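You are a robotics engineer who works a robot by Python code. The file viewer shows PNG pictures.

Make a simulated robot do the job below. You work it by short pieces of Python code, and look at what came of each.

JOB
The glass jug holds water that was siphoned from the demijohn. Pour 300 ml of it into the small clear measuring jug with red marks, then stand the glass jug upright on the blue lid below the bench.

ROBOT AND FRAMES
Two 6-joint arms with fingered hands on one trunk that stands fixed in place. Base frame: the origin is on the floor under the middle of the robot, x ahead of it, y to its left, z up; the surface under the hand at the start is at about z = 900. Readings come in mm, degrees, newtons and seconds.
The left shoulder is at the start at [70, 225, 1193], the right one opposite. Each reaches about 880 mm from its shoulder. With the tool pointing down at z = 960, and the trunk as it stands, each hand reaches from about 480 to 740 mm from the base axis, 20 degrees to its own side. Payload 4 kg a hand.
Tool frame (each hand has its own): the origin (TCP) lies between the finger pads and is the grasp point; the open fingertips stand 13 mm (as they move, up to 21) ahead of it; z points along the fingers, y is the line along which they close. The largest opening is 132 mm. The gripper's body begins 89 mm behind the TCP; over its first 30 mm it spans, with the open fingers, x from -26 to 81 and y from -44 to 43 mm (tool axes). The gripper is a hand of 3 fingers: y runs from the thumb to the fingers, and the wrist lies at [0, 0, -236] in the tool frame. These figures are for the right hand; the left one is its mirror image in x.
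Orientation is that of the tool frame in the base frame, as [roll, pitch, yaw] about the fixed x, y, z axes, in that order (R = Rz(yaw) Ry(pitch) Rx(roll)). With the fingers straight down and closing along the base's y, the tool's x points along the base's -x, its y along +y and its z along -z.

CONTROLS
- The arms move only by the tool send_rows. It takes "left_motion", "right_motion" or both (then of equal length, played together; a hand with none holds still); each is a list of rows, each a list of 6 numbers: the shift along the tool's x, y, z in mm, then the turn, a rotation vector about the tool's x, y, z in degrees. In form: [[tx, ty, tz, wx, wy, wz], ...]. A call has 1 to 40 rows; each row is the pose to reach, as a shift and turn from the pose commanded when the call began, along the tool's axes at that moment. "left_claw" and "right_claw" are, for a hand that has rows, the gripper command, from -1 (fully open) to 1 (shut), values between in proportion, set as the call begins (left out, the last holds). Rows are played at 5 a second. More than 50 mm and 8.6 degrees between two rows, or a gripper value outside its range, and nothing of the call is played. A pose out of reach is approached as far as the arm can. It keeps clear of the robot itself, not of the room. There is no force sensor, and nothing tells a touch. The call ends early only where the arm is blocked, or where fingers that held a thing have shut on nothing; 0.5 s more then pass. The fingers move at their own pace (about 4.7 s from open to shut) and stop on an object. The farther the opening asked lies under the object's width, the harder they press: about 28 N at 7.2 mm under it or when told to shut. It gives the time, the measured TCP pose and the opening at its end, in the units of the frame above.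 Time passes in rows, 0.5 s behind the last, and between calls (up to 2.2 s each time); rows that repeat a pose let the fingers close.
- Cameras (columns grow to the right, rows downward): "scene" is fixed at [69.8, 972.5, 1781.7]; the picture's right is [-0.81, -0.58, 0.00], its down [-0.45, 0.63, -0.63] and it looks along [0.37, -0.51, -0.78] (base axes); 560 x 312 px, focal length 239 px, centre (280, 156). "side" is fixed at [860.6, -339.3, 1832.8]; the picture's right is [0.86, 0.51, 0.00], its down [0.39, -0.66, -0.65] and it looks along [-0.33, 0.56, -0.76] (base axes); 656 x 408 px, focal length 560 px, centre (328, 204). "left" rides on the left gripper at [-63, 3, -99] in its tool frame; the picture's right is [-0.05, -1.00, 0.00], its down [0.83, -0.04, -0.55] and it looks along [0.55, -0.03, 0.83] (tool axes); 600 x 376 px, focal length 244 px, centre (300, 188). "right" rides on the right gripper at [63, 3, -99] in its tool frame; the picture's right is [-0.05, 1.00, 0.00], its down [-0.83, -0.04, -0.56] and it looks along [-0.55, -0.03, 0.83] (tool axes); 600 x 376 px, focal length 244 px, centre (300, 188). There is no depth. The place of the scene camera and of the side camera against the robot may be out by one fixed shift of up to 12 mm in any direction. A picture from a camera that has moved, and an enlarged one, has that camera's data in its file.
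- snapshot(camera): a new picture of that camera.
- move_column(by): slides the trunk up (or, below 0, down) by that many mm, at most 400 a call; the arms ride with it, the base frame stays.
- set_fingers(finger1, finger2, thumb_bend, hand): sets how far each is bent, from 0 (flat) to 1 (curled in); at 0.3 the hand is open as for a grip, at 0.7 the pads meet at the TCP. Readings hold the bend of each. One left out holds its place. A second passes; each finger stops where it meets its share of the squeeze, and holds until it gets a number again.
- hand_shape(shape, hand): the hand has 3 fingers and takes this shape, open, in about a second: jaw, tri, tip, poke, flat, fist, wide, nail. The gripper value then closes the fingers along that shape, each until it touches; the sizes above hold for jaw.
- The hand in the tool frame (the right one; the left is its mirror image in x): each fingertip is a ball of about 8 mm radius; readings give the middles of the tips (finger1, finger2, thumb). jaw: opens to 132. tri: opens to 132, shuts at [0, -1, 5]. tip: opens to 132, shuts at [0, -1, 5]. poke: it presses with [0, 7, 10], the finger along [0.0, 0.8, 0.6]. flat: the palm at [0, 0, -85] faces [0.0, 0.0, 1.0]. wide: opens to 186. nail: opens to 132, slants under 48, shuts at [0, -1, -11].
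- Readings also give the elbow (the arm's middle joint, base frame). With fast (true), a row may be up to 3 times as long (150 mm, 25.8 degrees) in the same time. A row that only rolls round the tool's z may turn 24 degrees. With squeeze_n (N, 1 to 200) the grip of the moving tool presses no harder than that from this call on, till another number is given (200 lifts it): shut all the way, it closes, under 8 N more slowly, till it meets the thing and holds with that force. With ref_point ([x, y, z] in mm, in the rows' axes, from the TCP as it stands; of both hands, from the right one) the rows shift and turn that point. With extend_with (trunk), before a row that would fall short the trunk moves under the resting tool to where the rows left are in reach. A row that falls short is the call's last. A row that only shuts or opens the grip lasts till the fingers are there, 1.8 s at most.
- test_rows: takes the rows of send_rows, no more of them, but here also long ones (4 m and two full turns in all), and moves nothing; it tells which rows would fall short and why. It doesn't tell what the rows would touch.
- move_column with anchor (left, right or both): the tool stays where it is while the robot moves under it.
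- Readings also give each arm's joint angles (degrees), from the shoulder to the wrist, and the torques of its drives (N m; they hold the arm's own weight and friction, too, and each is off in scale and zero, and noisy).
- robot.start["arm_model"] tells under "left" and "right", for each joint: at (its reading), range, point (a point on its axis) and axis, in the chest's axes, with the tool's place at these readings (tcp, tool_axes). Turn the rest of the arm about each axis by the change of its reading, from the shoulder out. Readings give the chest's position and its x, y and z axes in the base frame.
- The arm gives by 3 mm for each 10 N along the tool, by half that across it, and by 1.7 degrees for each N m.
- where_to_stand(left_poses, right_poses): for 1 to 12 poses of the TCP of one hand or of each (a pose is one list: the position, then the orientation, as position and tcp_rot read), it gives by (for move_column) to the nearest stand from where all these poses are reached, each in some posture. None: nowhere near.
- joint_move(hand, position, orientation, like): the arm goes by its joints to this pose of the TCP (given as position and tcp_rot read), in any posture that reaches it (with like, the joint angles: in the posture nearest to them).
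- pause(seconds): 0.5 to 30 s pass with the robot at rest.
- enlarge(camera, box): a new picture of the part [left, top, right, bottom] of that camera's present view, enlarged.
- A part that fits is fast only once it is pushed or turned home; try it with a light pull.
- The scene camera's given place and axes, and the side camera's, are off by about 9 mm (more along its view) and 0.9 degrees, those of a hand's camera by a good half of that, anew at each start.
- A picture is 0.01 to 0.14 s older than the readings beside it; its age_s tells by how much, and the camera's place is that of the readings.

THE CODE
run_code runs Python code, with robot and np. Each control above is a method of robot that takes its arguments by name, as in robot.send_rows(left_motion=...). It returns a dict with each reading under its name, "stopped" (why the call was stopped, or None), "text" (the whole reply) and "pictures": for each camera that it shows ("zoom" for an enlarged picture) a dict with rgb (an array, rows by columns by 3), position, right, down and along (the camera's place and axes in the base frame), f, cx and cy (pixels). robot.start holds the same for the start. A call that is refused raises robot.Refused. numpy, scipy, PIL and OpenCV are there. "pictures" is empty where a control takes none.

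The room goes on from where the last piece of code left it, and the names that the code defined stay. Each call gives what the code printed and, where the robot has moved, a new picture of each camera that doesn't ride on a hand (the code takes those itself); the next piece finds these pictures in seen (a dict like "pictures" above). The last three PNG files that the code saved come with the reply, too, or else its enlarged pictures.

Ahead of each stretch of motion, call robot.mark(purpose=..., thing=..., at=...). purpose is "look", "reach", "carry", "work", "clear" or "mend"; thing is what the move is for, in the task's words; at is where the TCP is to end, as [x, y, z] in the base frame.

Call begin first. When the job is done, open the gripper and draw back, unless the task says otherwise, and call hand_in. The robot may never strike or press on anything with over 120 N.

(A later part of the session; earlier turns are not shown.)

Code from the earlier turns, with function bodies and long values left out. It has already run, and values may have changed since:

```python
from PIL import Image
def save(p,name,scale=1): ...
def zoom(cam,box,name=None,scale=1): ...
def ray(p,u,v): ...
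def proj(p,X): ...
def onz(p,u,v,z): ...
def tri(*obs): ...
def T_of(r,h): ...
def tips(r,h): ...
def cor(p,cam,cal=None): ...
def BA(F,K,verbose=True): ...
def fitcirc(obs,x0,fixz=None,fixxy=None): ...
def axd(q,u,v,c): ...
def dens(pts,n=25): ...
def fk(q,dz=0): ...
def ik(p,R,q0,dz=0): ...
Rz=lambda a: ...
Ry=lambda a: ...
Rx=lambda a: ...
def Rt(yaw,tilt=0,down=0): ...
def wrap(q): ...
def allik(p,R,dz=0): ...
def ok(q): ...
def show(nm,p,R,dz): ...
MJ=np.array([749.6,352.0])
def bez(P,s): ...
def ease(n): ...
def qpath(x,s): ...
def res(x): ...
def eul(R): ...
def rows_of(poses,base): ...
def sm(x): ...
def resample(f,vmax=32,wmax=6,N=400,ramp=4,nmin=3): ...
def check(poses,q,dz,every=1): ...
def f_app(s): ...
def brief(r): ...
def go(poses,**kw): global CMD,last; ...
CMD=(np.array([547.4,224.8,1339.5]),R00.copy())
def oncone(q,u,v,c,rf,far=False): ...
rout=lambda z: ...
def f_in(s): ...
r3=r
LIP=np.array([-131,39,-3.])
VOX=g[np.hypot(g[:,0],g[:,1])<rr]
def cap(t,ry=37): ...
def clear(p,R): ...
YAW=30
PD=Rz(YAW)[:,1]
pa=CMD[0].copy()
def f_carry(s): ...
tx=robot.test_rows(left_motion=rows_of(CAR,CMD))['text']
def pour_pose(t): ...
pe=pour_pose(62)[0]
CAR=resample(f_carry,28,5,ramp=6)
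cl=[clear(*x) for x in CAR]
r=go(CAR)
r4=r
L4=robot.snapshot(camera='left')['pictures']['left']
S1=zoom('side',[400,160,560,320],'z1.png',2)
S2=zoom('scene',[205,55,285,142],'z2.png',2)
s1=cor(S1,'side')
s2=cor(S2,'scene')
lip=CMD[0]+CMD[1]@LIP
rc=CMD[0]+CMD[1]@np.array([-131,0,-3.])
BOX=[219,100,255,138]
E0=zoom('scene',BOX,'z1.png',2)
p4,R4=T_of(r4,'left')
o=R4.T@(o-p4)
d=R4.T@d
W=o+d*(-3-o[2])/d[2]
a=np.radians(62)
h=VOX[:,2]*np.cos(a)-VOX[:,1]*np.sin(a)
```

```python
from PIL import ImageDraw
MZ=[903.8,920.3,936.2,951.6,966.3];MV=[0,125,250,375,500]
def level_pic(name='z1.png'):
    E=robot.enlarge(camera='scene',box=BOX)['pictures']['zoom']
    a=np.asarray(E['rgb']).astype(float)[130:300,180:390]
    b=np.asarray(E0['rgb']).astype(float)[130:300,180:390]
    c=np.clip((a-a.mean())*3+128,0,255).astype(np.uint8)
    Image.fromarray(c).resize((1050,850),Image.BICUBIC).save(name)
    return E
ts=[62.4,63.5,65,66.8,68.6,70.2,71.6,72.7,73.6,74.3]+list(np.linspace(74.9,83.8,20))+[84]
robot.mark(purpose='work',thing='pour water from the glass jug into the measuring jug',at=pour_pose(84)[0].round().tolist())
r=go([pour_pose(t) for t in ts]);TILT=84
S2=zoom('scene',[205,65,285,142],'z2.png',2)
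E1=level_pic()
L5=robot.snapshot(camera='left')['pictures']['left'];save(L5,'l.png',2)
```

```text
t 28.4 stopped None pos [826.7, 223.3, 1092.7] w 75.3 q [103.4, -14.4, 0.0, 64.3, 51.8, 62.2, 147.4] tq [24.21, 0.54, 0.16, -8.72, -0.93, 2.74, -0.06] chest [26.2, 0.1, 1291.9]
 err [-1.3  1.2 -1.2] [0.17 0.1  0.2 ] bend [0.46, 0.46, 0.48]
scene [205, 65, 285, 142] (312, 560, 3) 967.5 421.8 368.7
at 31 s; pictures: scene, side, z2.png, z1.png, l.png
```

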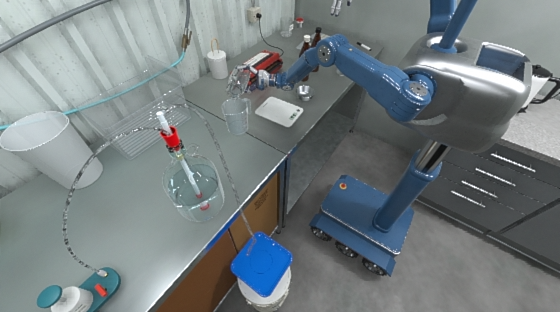

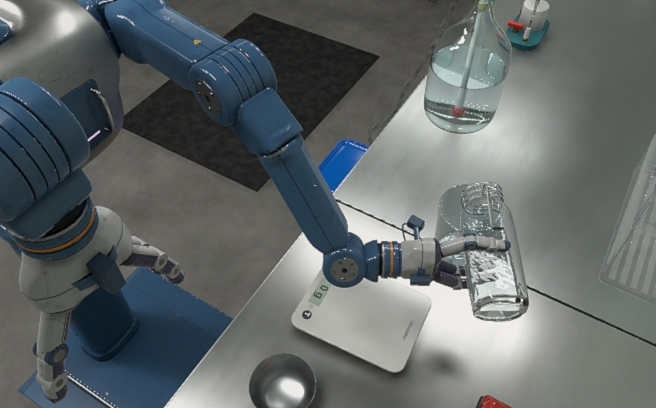

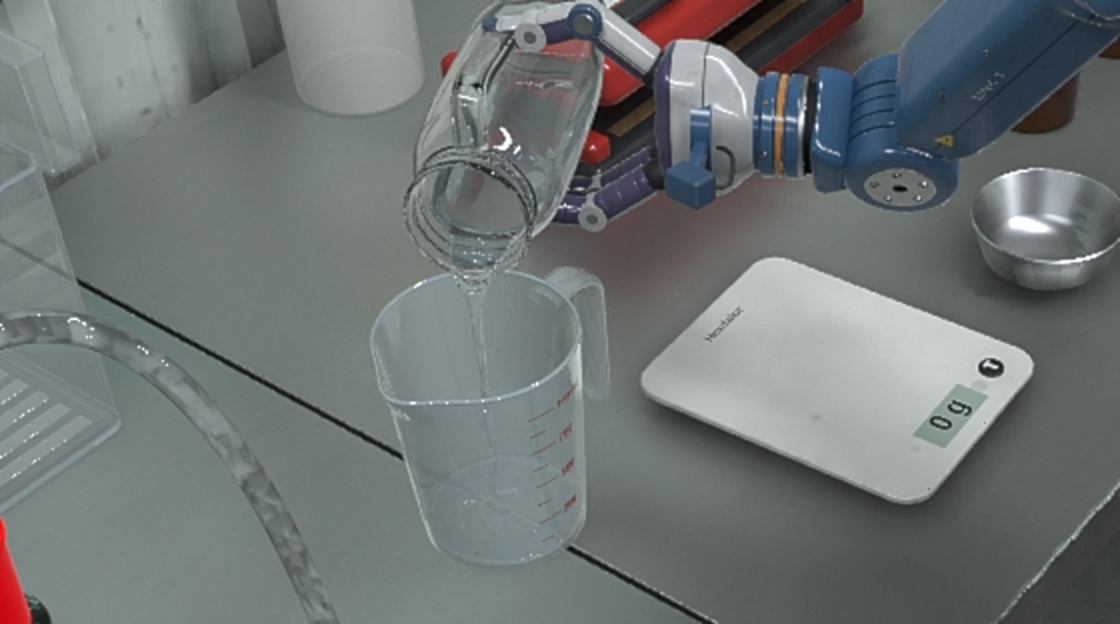

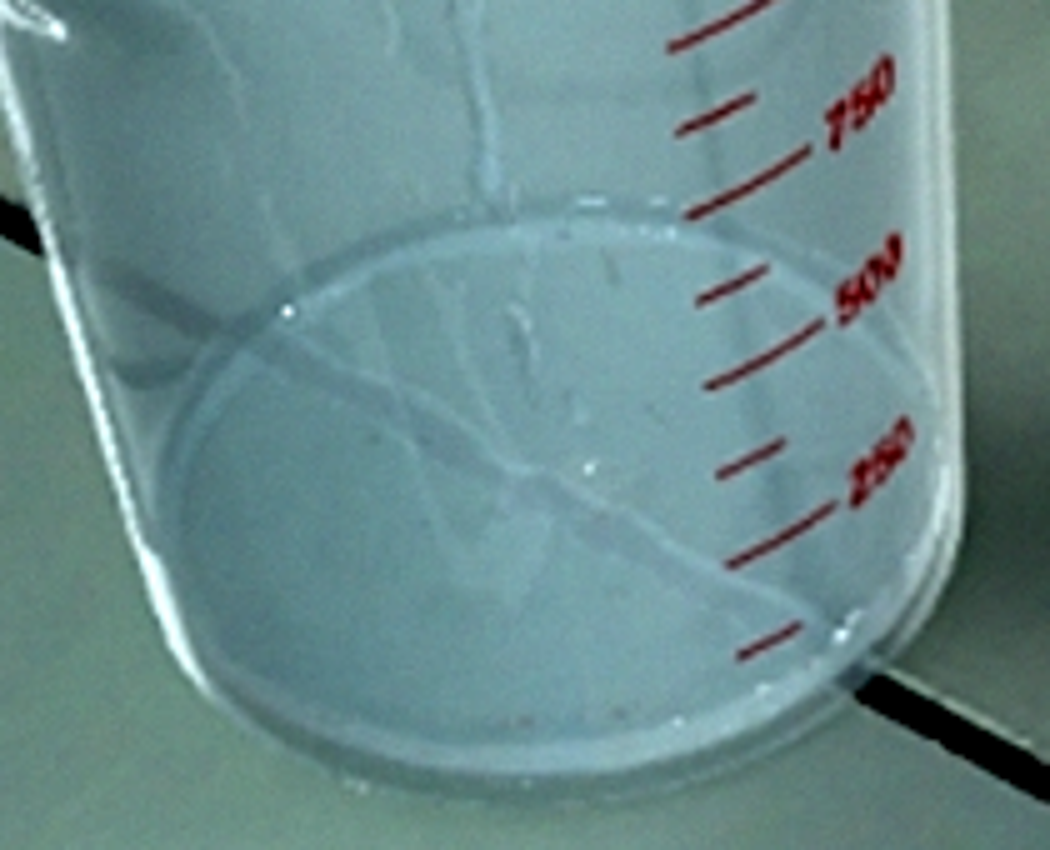

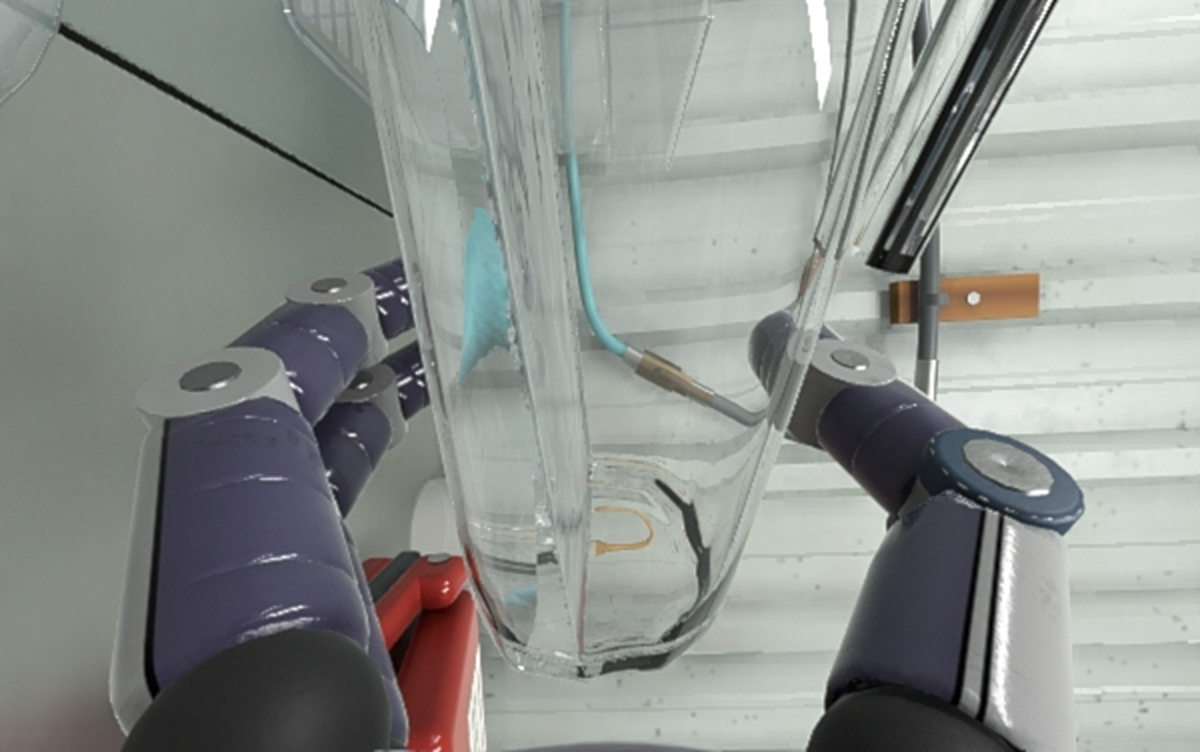

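```python
e0=cor(E0,'scene')
rin=lambda z:48.7+(z-904)*0.0585
def lev(u,v,far=False):
    P=oncone(e0,(u/5+180)*2,(v/5+130)*2,MJ,rin,far);return round(P[2],1),round(float(np.interp(P[2],MZ,MV)))
for uv in [(770,641),(780,536),(751,459),(763,358)]: print(oncone(e0,(uv[0]/5+180)*2,(uv[1]/5+130)*2,MJ,rout).round(1))
print(lev(520,744),lev(580,203,True))
S2=zoom('scene',[205,65,285,142],'z2.png',2)
E2=level_pic()
rs=robot.snapshot(camera='left');L6=rs['pictures']['left'];save(L6,'l.png',2);print(rs['text'][:600])
```

```text
[699.3 366.4 919.1]
[697.7 363.9 935.5]
[697.6 366.9 950.5]
[696.1 364.2 965.5]
(np.float64(909.4), 43) (np.float64(907.6), 29)
scene [205, 65, 285, 142] (312, 560, 3) 967.5 421.8 368.7
taken
at 35 s; pictures: z2.png, z1.png, l.png
```

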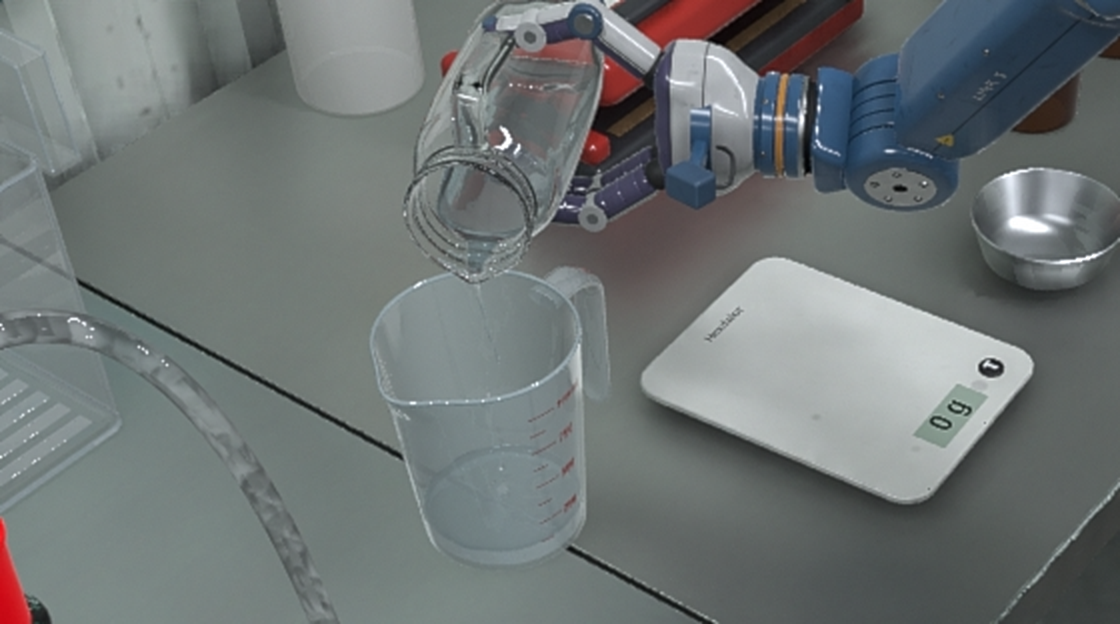

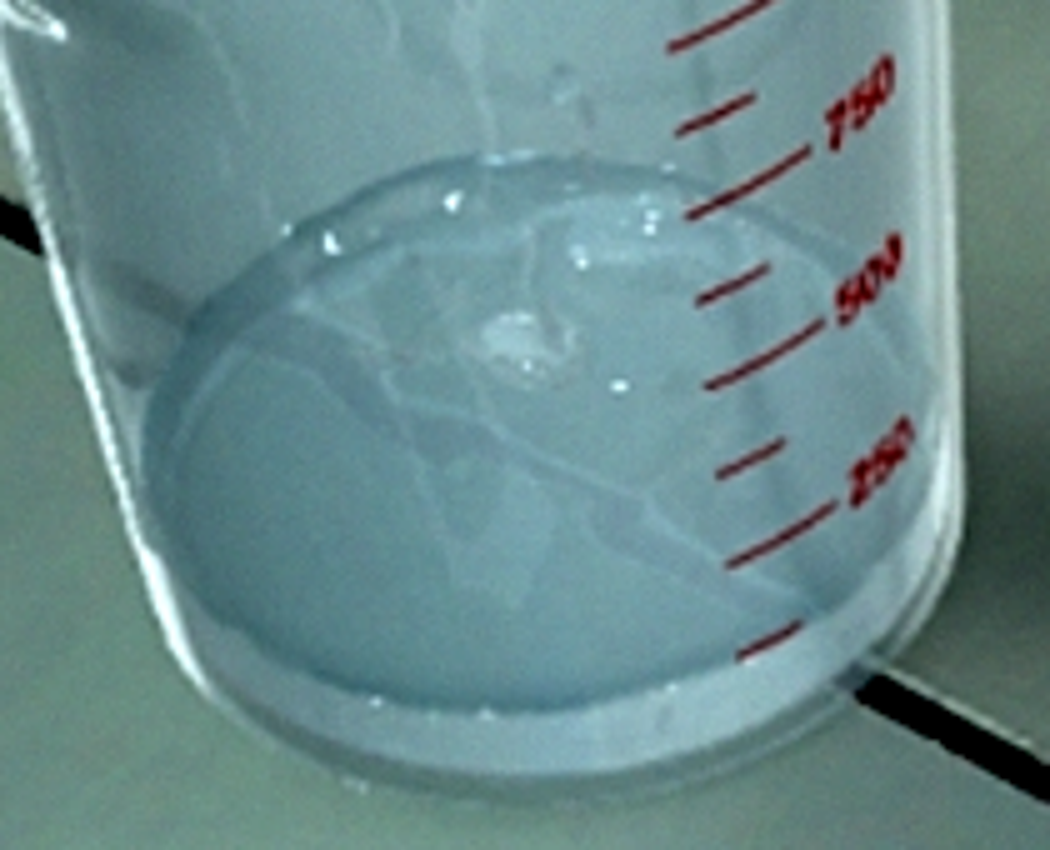

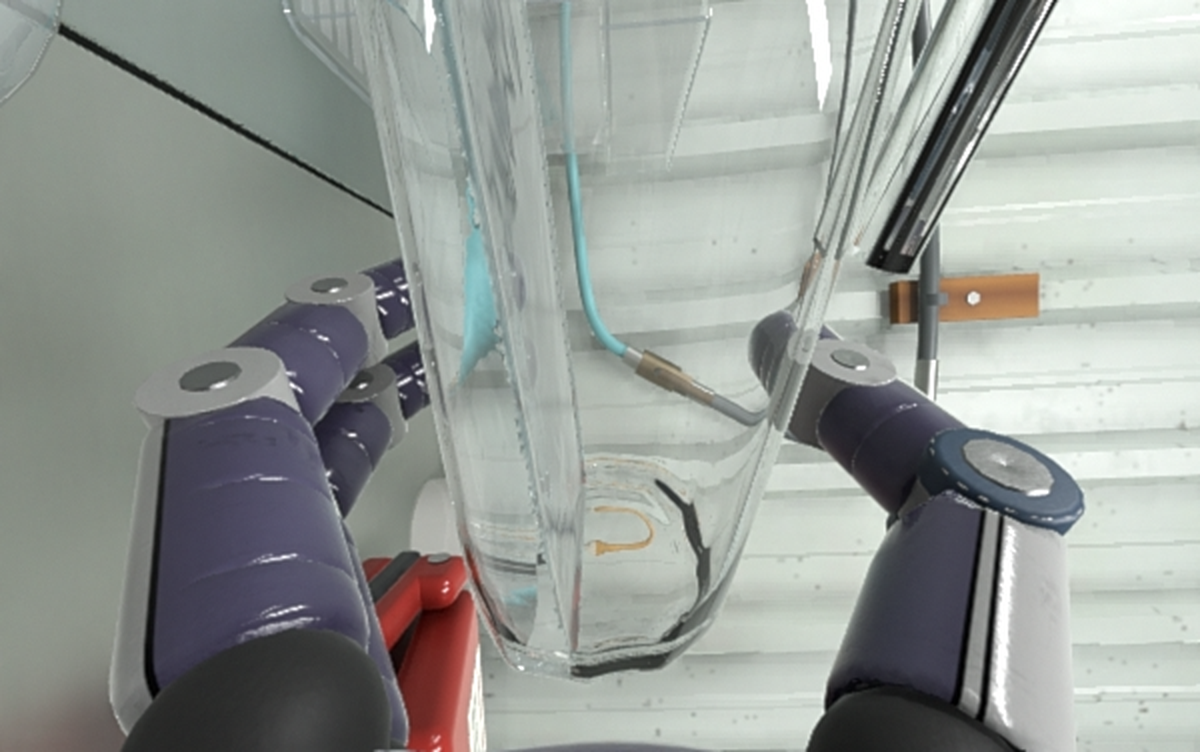

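```python
print(lev(520,713),lev(540,153,True))
robot.mark(purpose='work',thing='pour water from the glass jug into the measuring jug',at=pour_pose(89)[0].round().tolist())
def pp(t):
    p,R=pour_pose(t);return p+[0,0,np.interp(t,[84,89],[0,3])],R
r=go([pp(t) for t in 84+5*ease(13)]);TILT=89
r=robot.pause(seconds=3);print(r['time_s'])
S2=zoom('scene',[205,65,285,142],'z2.png',2)
E3=level_pic()
L6=robot.snapshot(camera='left')['pictures']['left'];save(L6,'l.png',2)
```

```text
(np.float64(915.0), 85) (np.float64(915.8), 91)
t 38.2 stopped None pos [823.6, 225.7, 1104.9] w 75.3 q [105.7, -14.3, 0.0, 67.0, 51.5, 61.9, 153.1] tq [23.19, 1.23, 0.32, -7.73, -0.93, 2.54, -0.05] chest [26.0, 0.0, 1291.9]
 err [-2.5  0.3  0.4] [ 0.12  0.19 -0.1 ] bend [0.46, 0.46, 0.48]
41.5
scene [205, 65, 285, 142] (312, 560, 3) 967.5 421.8 368.7
at 44 s; pictures: scene, side, z2.png, z1.png, l.png
```

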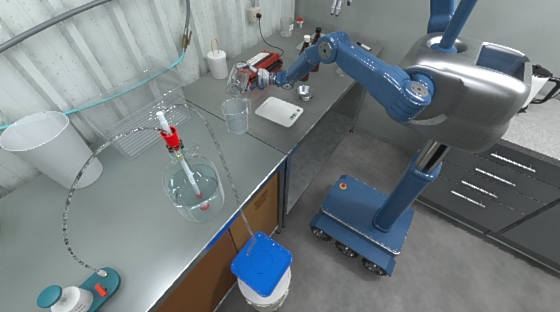

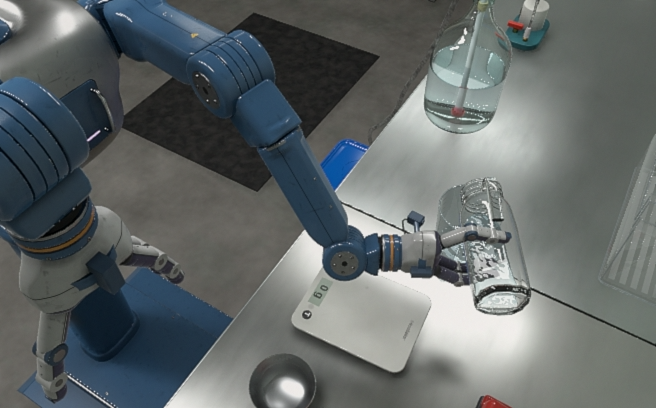

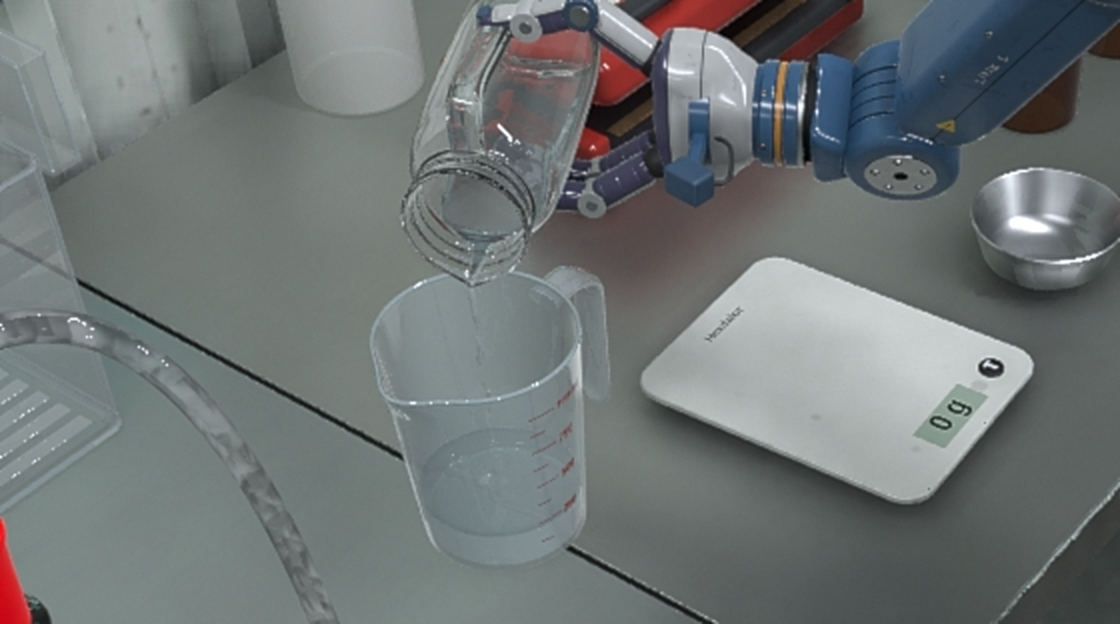

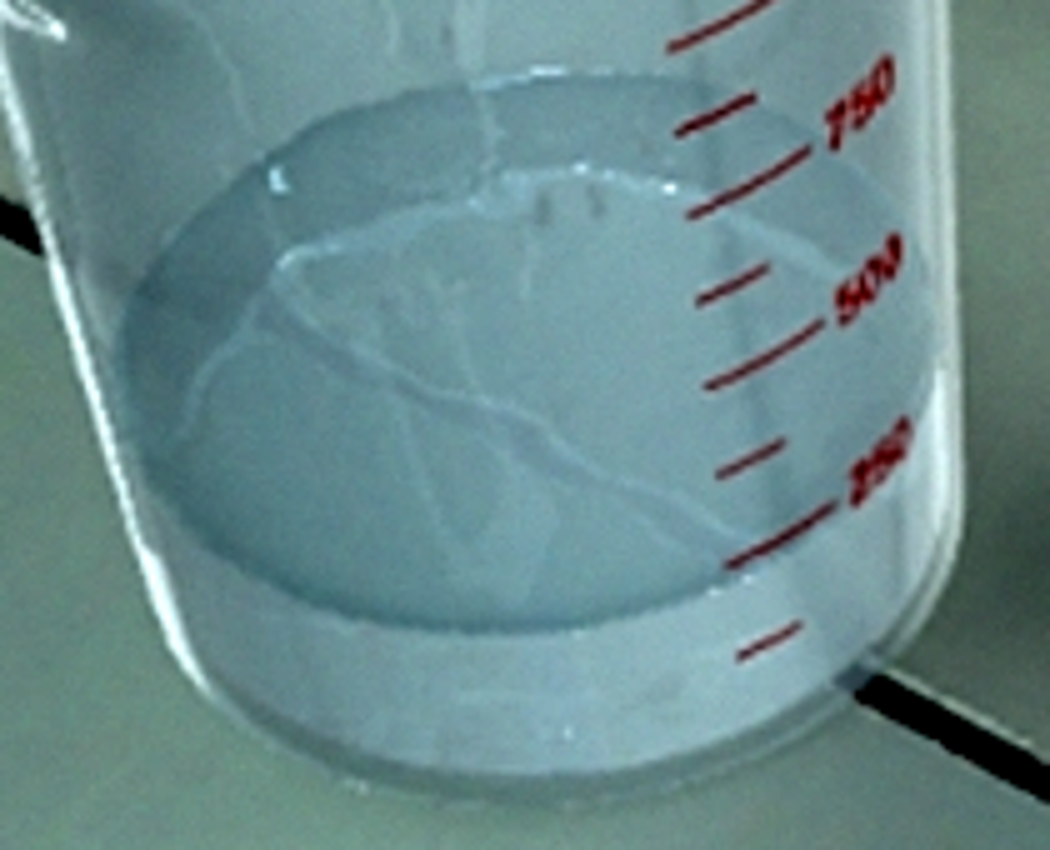

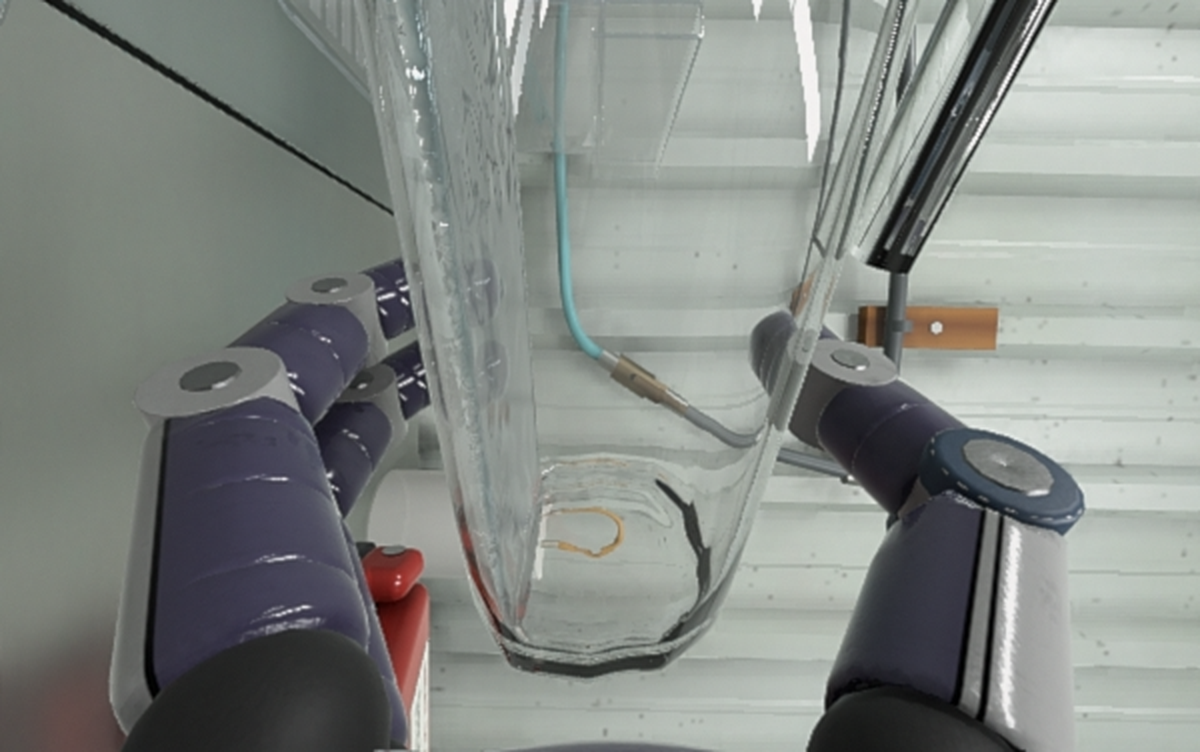

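```python
MZ=[902.9,919.2,935.3,950.6,965.5]
print(lev(500,634),lev(570,70,True))
E4=level_pic('z0.png')
r=go([pp(t) for t in 89+3.5*ease(9)]);TILT=92.5
r=robot.pause(seconds=3);print(r['time_s'])
E5=level_pic()
L6=robot.snapshot(camera='left')['pictures']['left'];save(L6,'l.png',2)
```

```text
(np.float64(929.1), 202) (np.float64(928.8), 199)
t 49.5 stopped None pos [821.5, 228.4, 1112.9] w 75.3 q [107.3, -14.4, 0.0, 68.5, 52.1, 61.6, 156.5] tq [22.66, 0.67, 0.03, -7.58, -0.69, 2.31, -0.08] chest [25.9, 0.0, 1291.9]
 err [-3.   0.2  1.5] [0.11 0.41 0.19] bend [0.46, 0.46, 0.48]
52.8
at 54 s; pictures: scene, side, z0.png, z1.png, l.png
```

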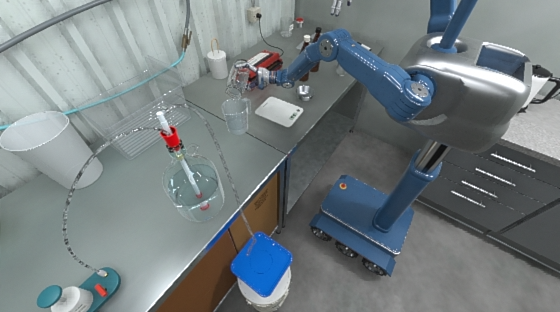

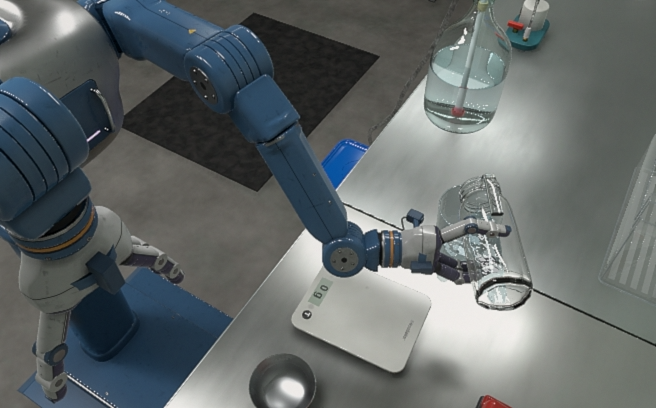

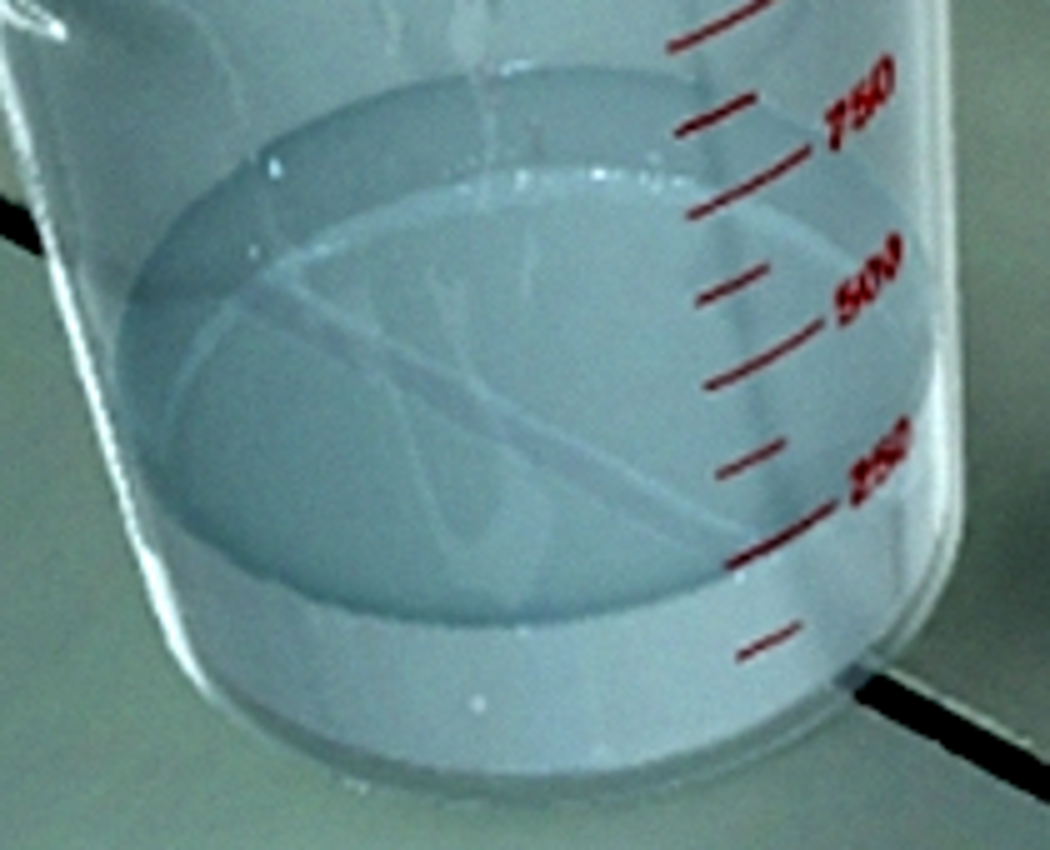

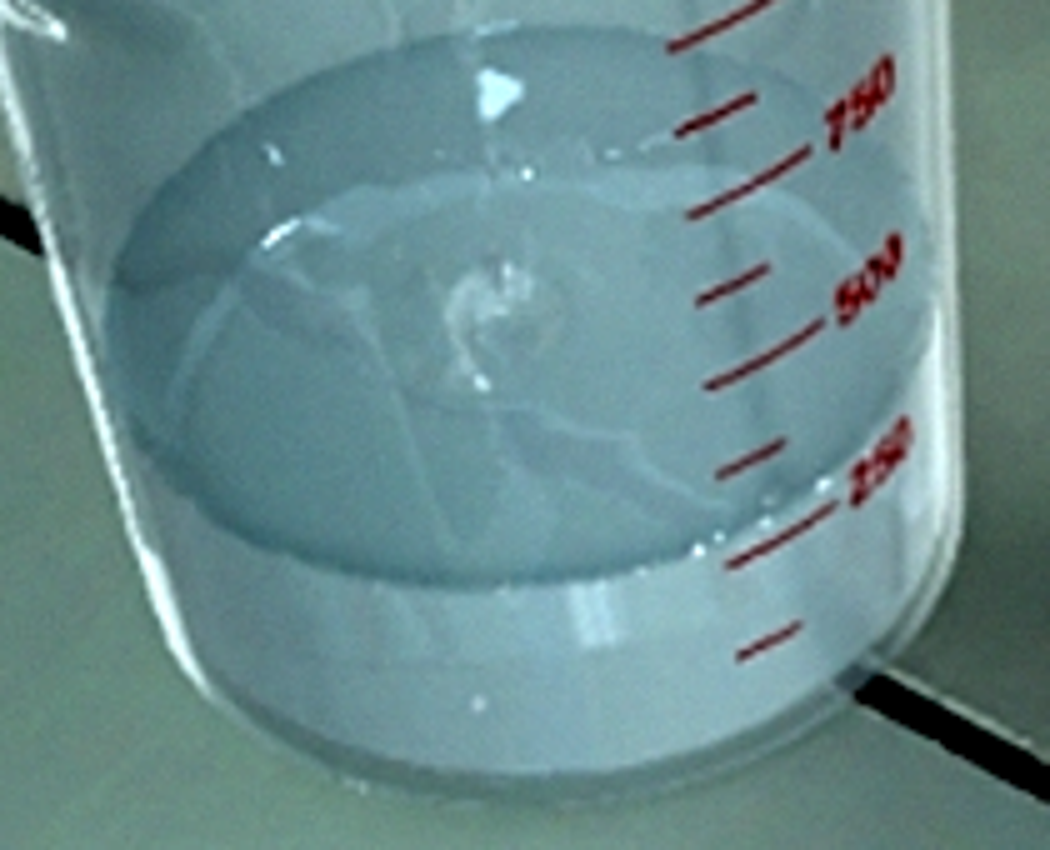

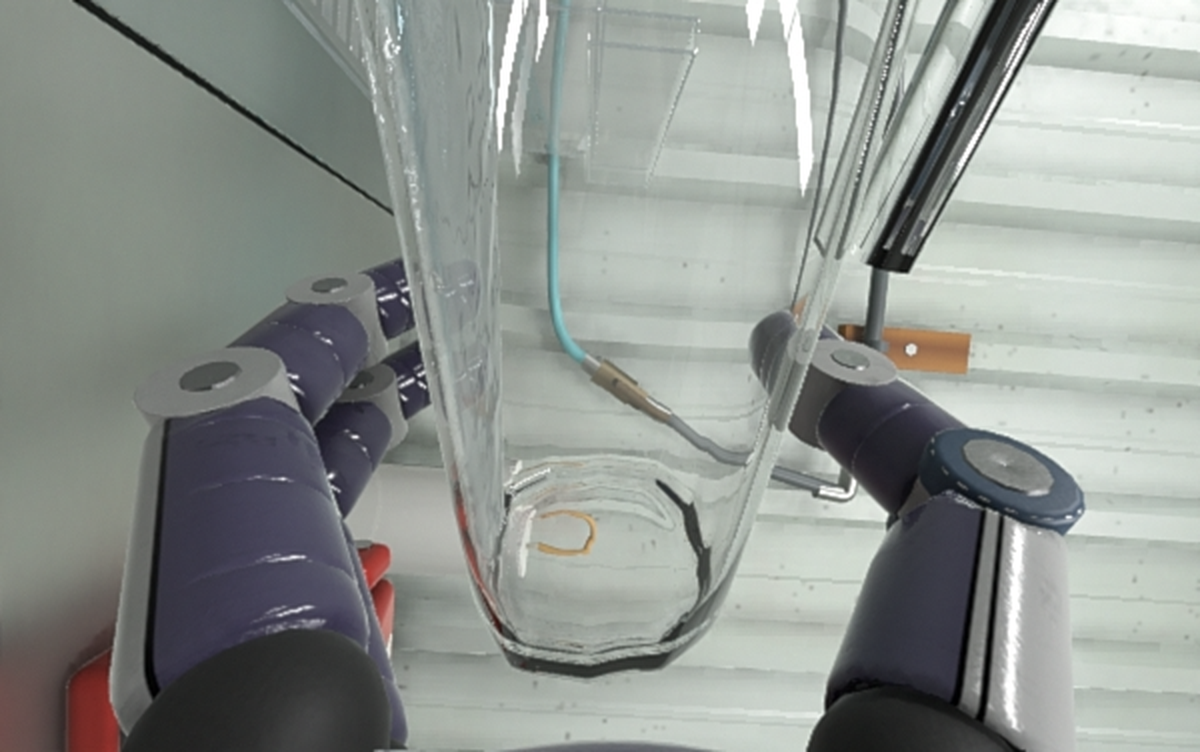

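```python
from scipy.ndimage import map_coordinates,gaussian_filter
def edge_level(E,cam,c0,zr=(925,952),span=(-50,25),spanfar=(-20,55)):
    q=cor(E,cam);g=gaussian_filter(np.asarray(E['rgb']).astype(float)[:,:,0],0.6)
    o=np.array(q['position']);a0=np.arctan2(o[1]-c0[1],o[0]-c0[0]);out=[]
    for far,sp in((0,span),(1,spanfar)):
        A=a0+np.pi*far+np.radians(np.linspace(*sp,60));zs=np.arange(*zr,0.1);v=[]
        for z in zs:
            uv=proj(q,np.c_[c0[0]+rin(z)*np.cos(A),c0[1]+rin(z)*np.sin(A),np.full(len(A),z)])
            v.append(map_coordinates(g,[uv[:,1]-.5,uv[:,0]-.5],order=1))
        d=np.median(np.gradient(np.array(v),axis=0),axis=1)*(1 if far else -1);d=gaussian_filter(d,3)
        z=zs[np.argmax(d)];out.append((round(float(z),1),round(float(np.interp(z,MZ,MV)))))
    return out
E6=level_pic()
for E in (E3,E4,E5,E6): print(edge_level(E,'scene',MJ))
print(lev(500,590),lev(550,25,True))
S2=zoom('scene',[210,60,275,120],'z2.png',2)
ER=zoom('right',[540,115,600,200],'z3.png',2)
```

```text
[(928.9, 200), (928.1, 194)]
[(930.1, 210), (929.3, 203)]
[(936.8, 262), (935.8, 254)]
[(938.6, 277), (937.3, 266)]
(np.float64(936.8), 262) (np.float64(935.8), 254)
scene [210, 60, 275, 120] (312, 560, 3) 1241.6 475.0 499.2
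right [540, 115, 600, 200] (376, 600, 3) 1080.4 -727.1 322.9
at 59 s; pictures: z1.png, z2.png, z3.png
```

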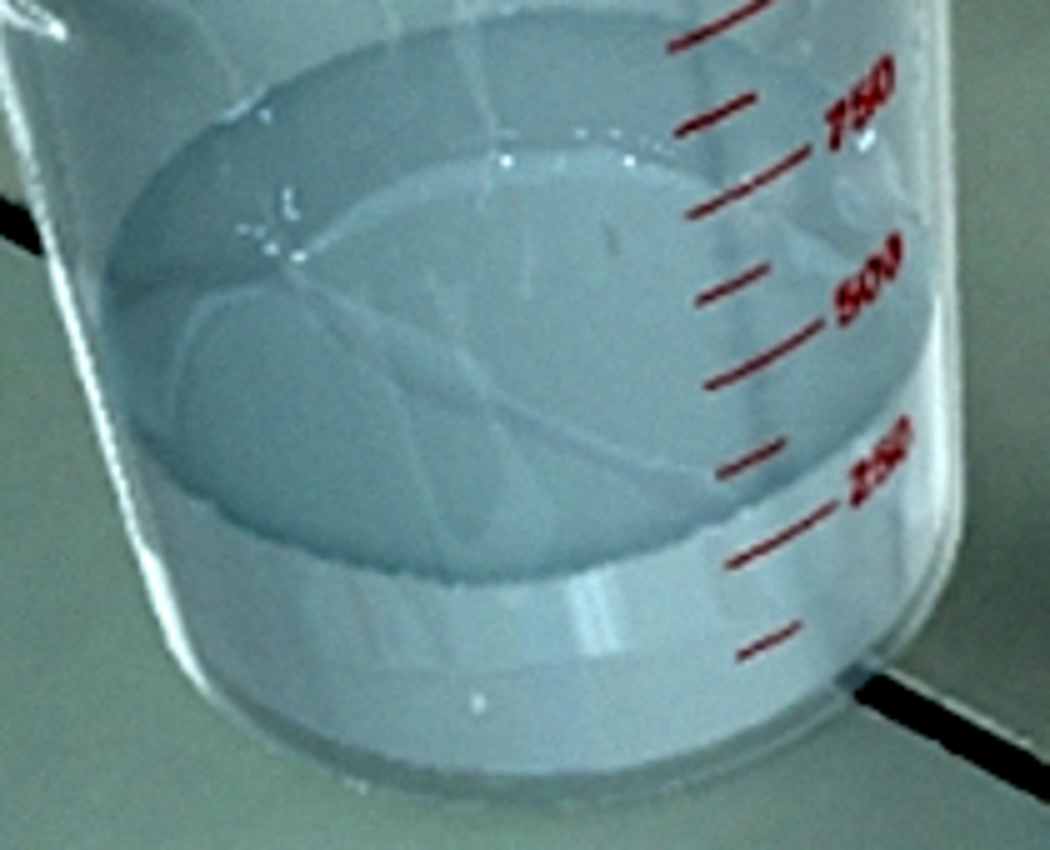

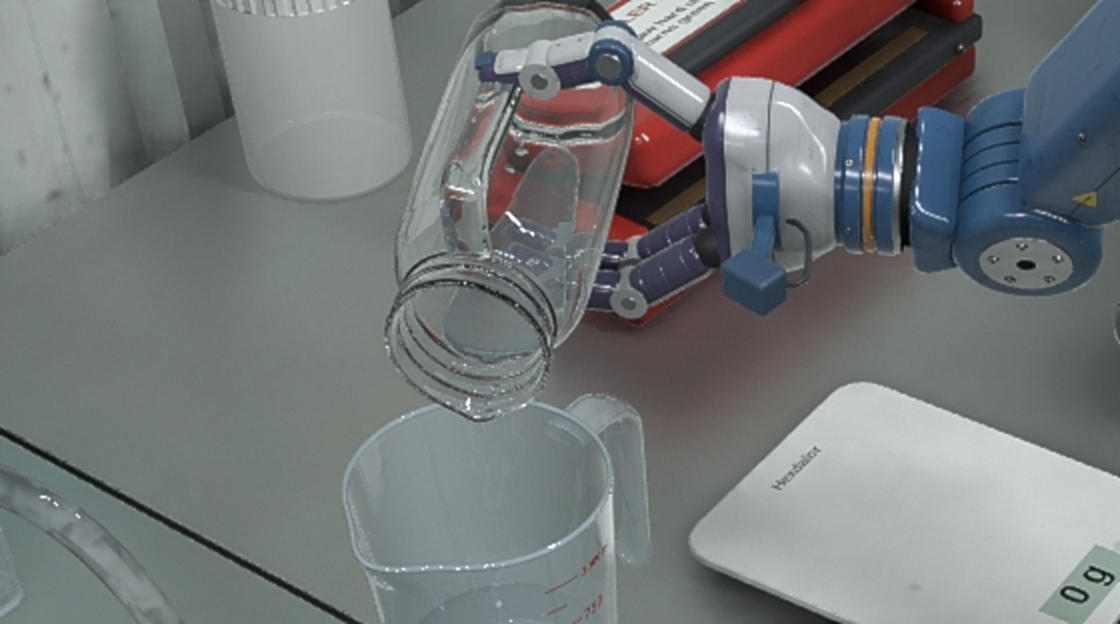

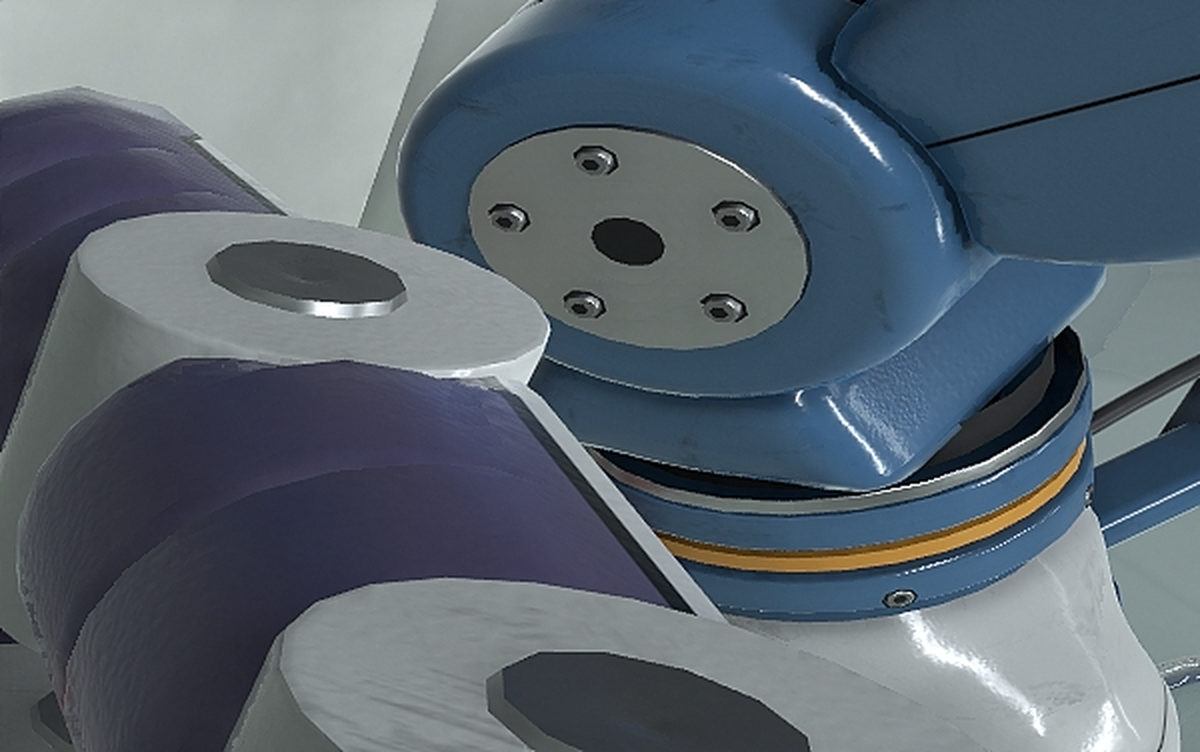

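```python
MZ=[903.4,919.8,935.8,951.2,966]
r=go([pp(t) for t in 92.5+5.5*ease(9)]);TILT=98
r=robot.pause(seconds=3);print(r['time_s'])
def level_pic(name='z1.png'):
    E=robot.enlarge(camera='scene',box=BOX)['pictures']['zoom']
    a=np.asarray(E['rgb']).astype(float)[120:300,180:390]
    c=np.clip((a-a.mean())*3+128,0,255).astype(np.uint8)
    Image.fromarray(c).resize((1050,900),Image.BICUBIC).save(name)
    print(edge_level(E,'scene',MJ));return E
E7=level_pic()
S2=zoom('scene',[210,55,275,115],'z2.png',2)
L6=robot.snapshot(camera='left')['pictures']['left'];save(L6,'l.png',2)
```

```text
t 64.2 stopped None pos [819.4, 232.7, 1123.4] w 75.3 q [109.1, -14.1, 0.0, 70.7, 51.3, 61.8, 162.9] tq [21.73, 1.57, -0.04, -7.35, -0.69, 2.3, -0.08] chest [26.4, 0.2, 1290.5]
 err [-2.1 -0.7  0.3] [ 0.36 -0.02  0.23] bend [0.46, 0.46, 0.48]
67.5
[(941.1, 293), (943.9, 316)]
scene [210, 55, 275, 115] (312, 560, 3) 1241.6 475.0 525.2
at 68 s; pictures: scene, side, z1.png, z2.png, l.png
```

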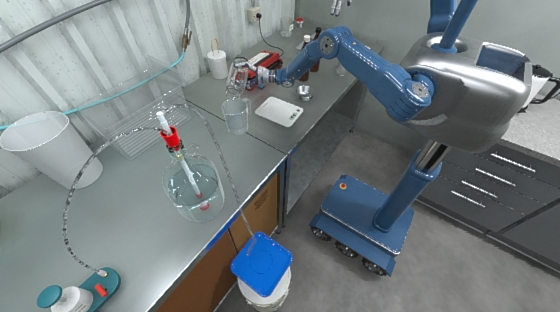

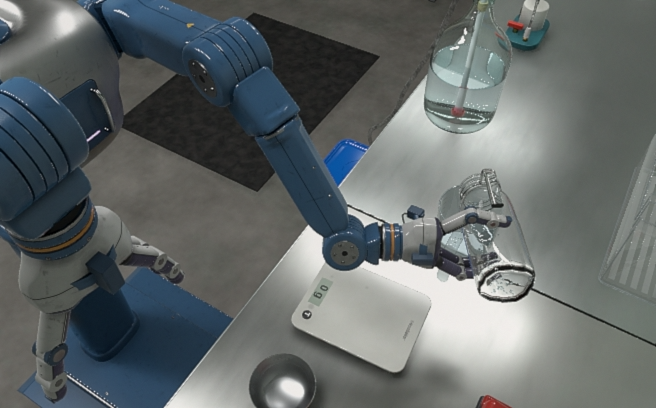

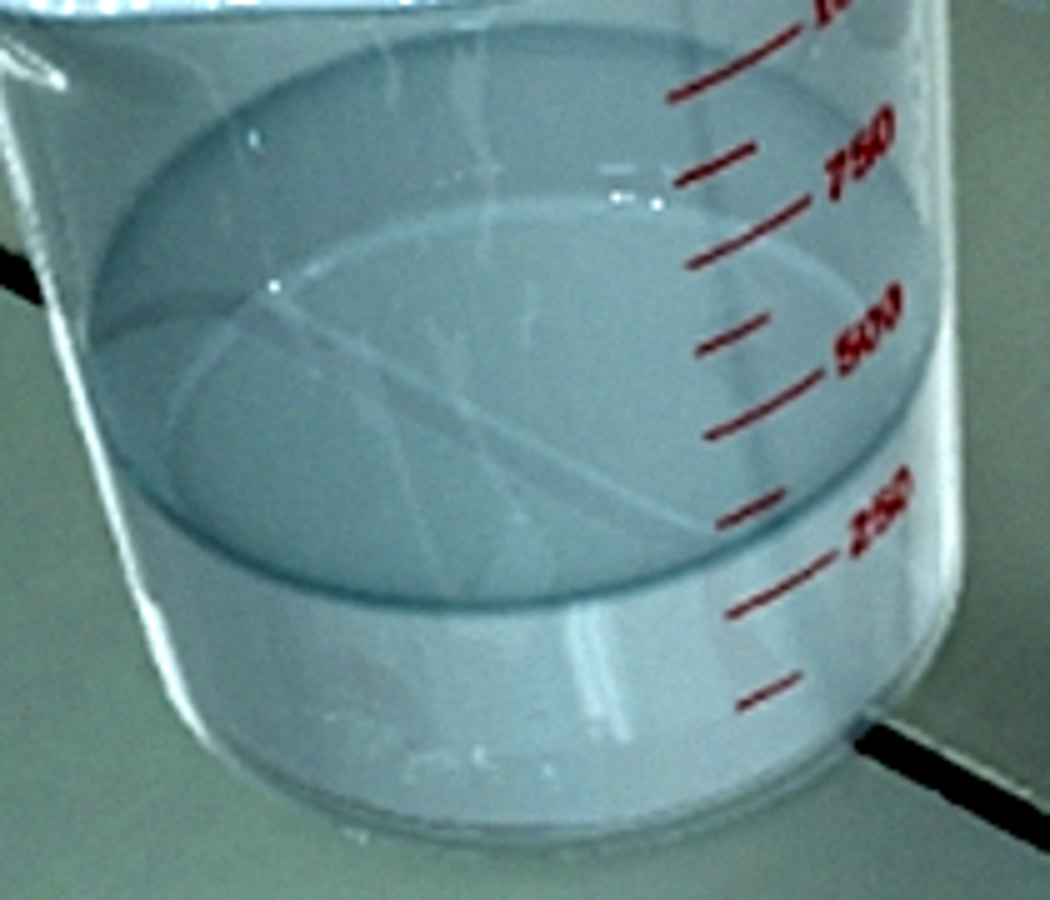

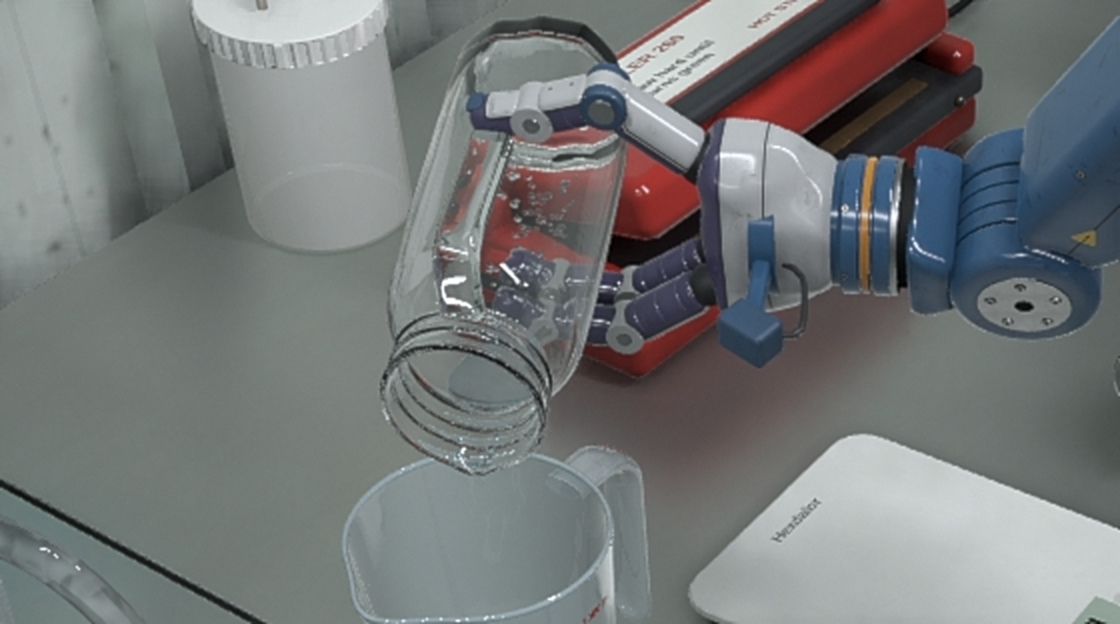

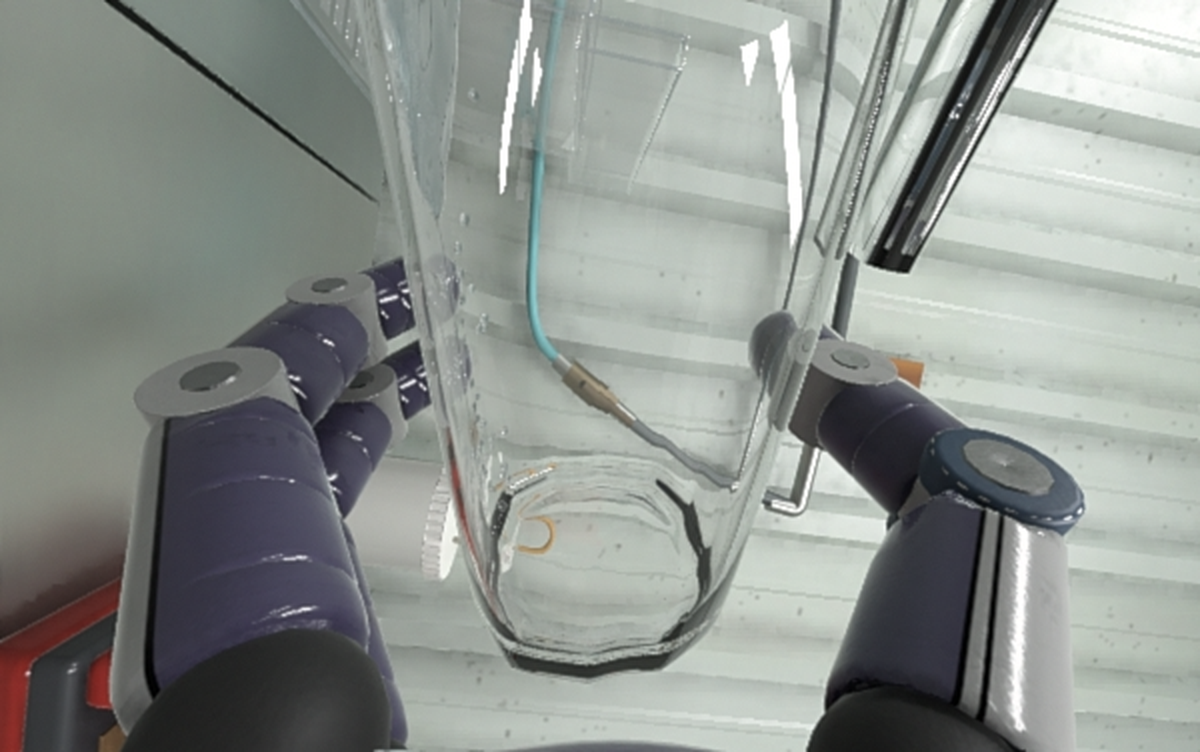

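```python
E8=level_pic()
S1=zoom('side',[420,185,500,275],'z2.png',2)
print(fitcirc([(e0,[((u/5+180)*2,(v/5+120)*2) for u,v in [(86,340),(120,230),(250,97),(400,38),(550,21),(720,52),(850,135),(943,300),(905,420),(800,522),(650,592),(480,614),(300,585),(150,493)]])],[750,352,942,52],fixxy=MJ))
print(fitcirc([(e0,[(308,120),(330,55),(400,2),(690,12),(725,55),(735,100),(715,160),(660,208),(600,231)])],[750,352,1043,60],fixxy=MJ))
print(fitcirc([(e0,[((u/5+180)*2,(v/5+120)*2) for u,v in [(205,742),(300,807),(420,845),(540,853),(700,824),(850,742),(945,630)]])],[750,352,900,51],fixxy=MJ))
```

```text
[(941.1, 293), (943.9, 316)]
side [420, 185, 500, 275] (408, 656, 3) 2540.9 -270.4 86.1
(array([749.6, 352. , 942.6,  51.9]), array([-1. , -0.9,  0.9,  1.1,  1. , -0.2, -1.9,  0.2,  0.7,  0.7,  0.9,
        0.2, -0.5, -1.1]))
(array([ 749.6,  352. , 1041.6,   60.7]), array([-1.2,  0.2,  0.5,  0.4, -0.5, -0.5,  0.6,  0.8, -0.4]))
(array([749.6, 352. , 901.1,  50.7]), array([-0.2, -0.3, -0.1,  0.1,  0.2, -0.1,  0.4]))
at 68 s; pictures: z1.png, z2.png
```

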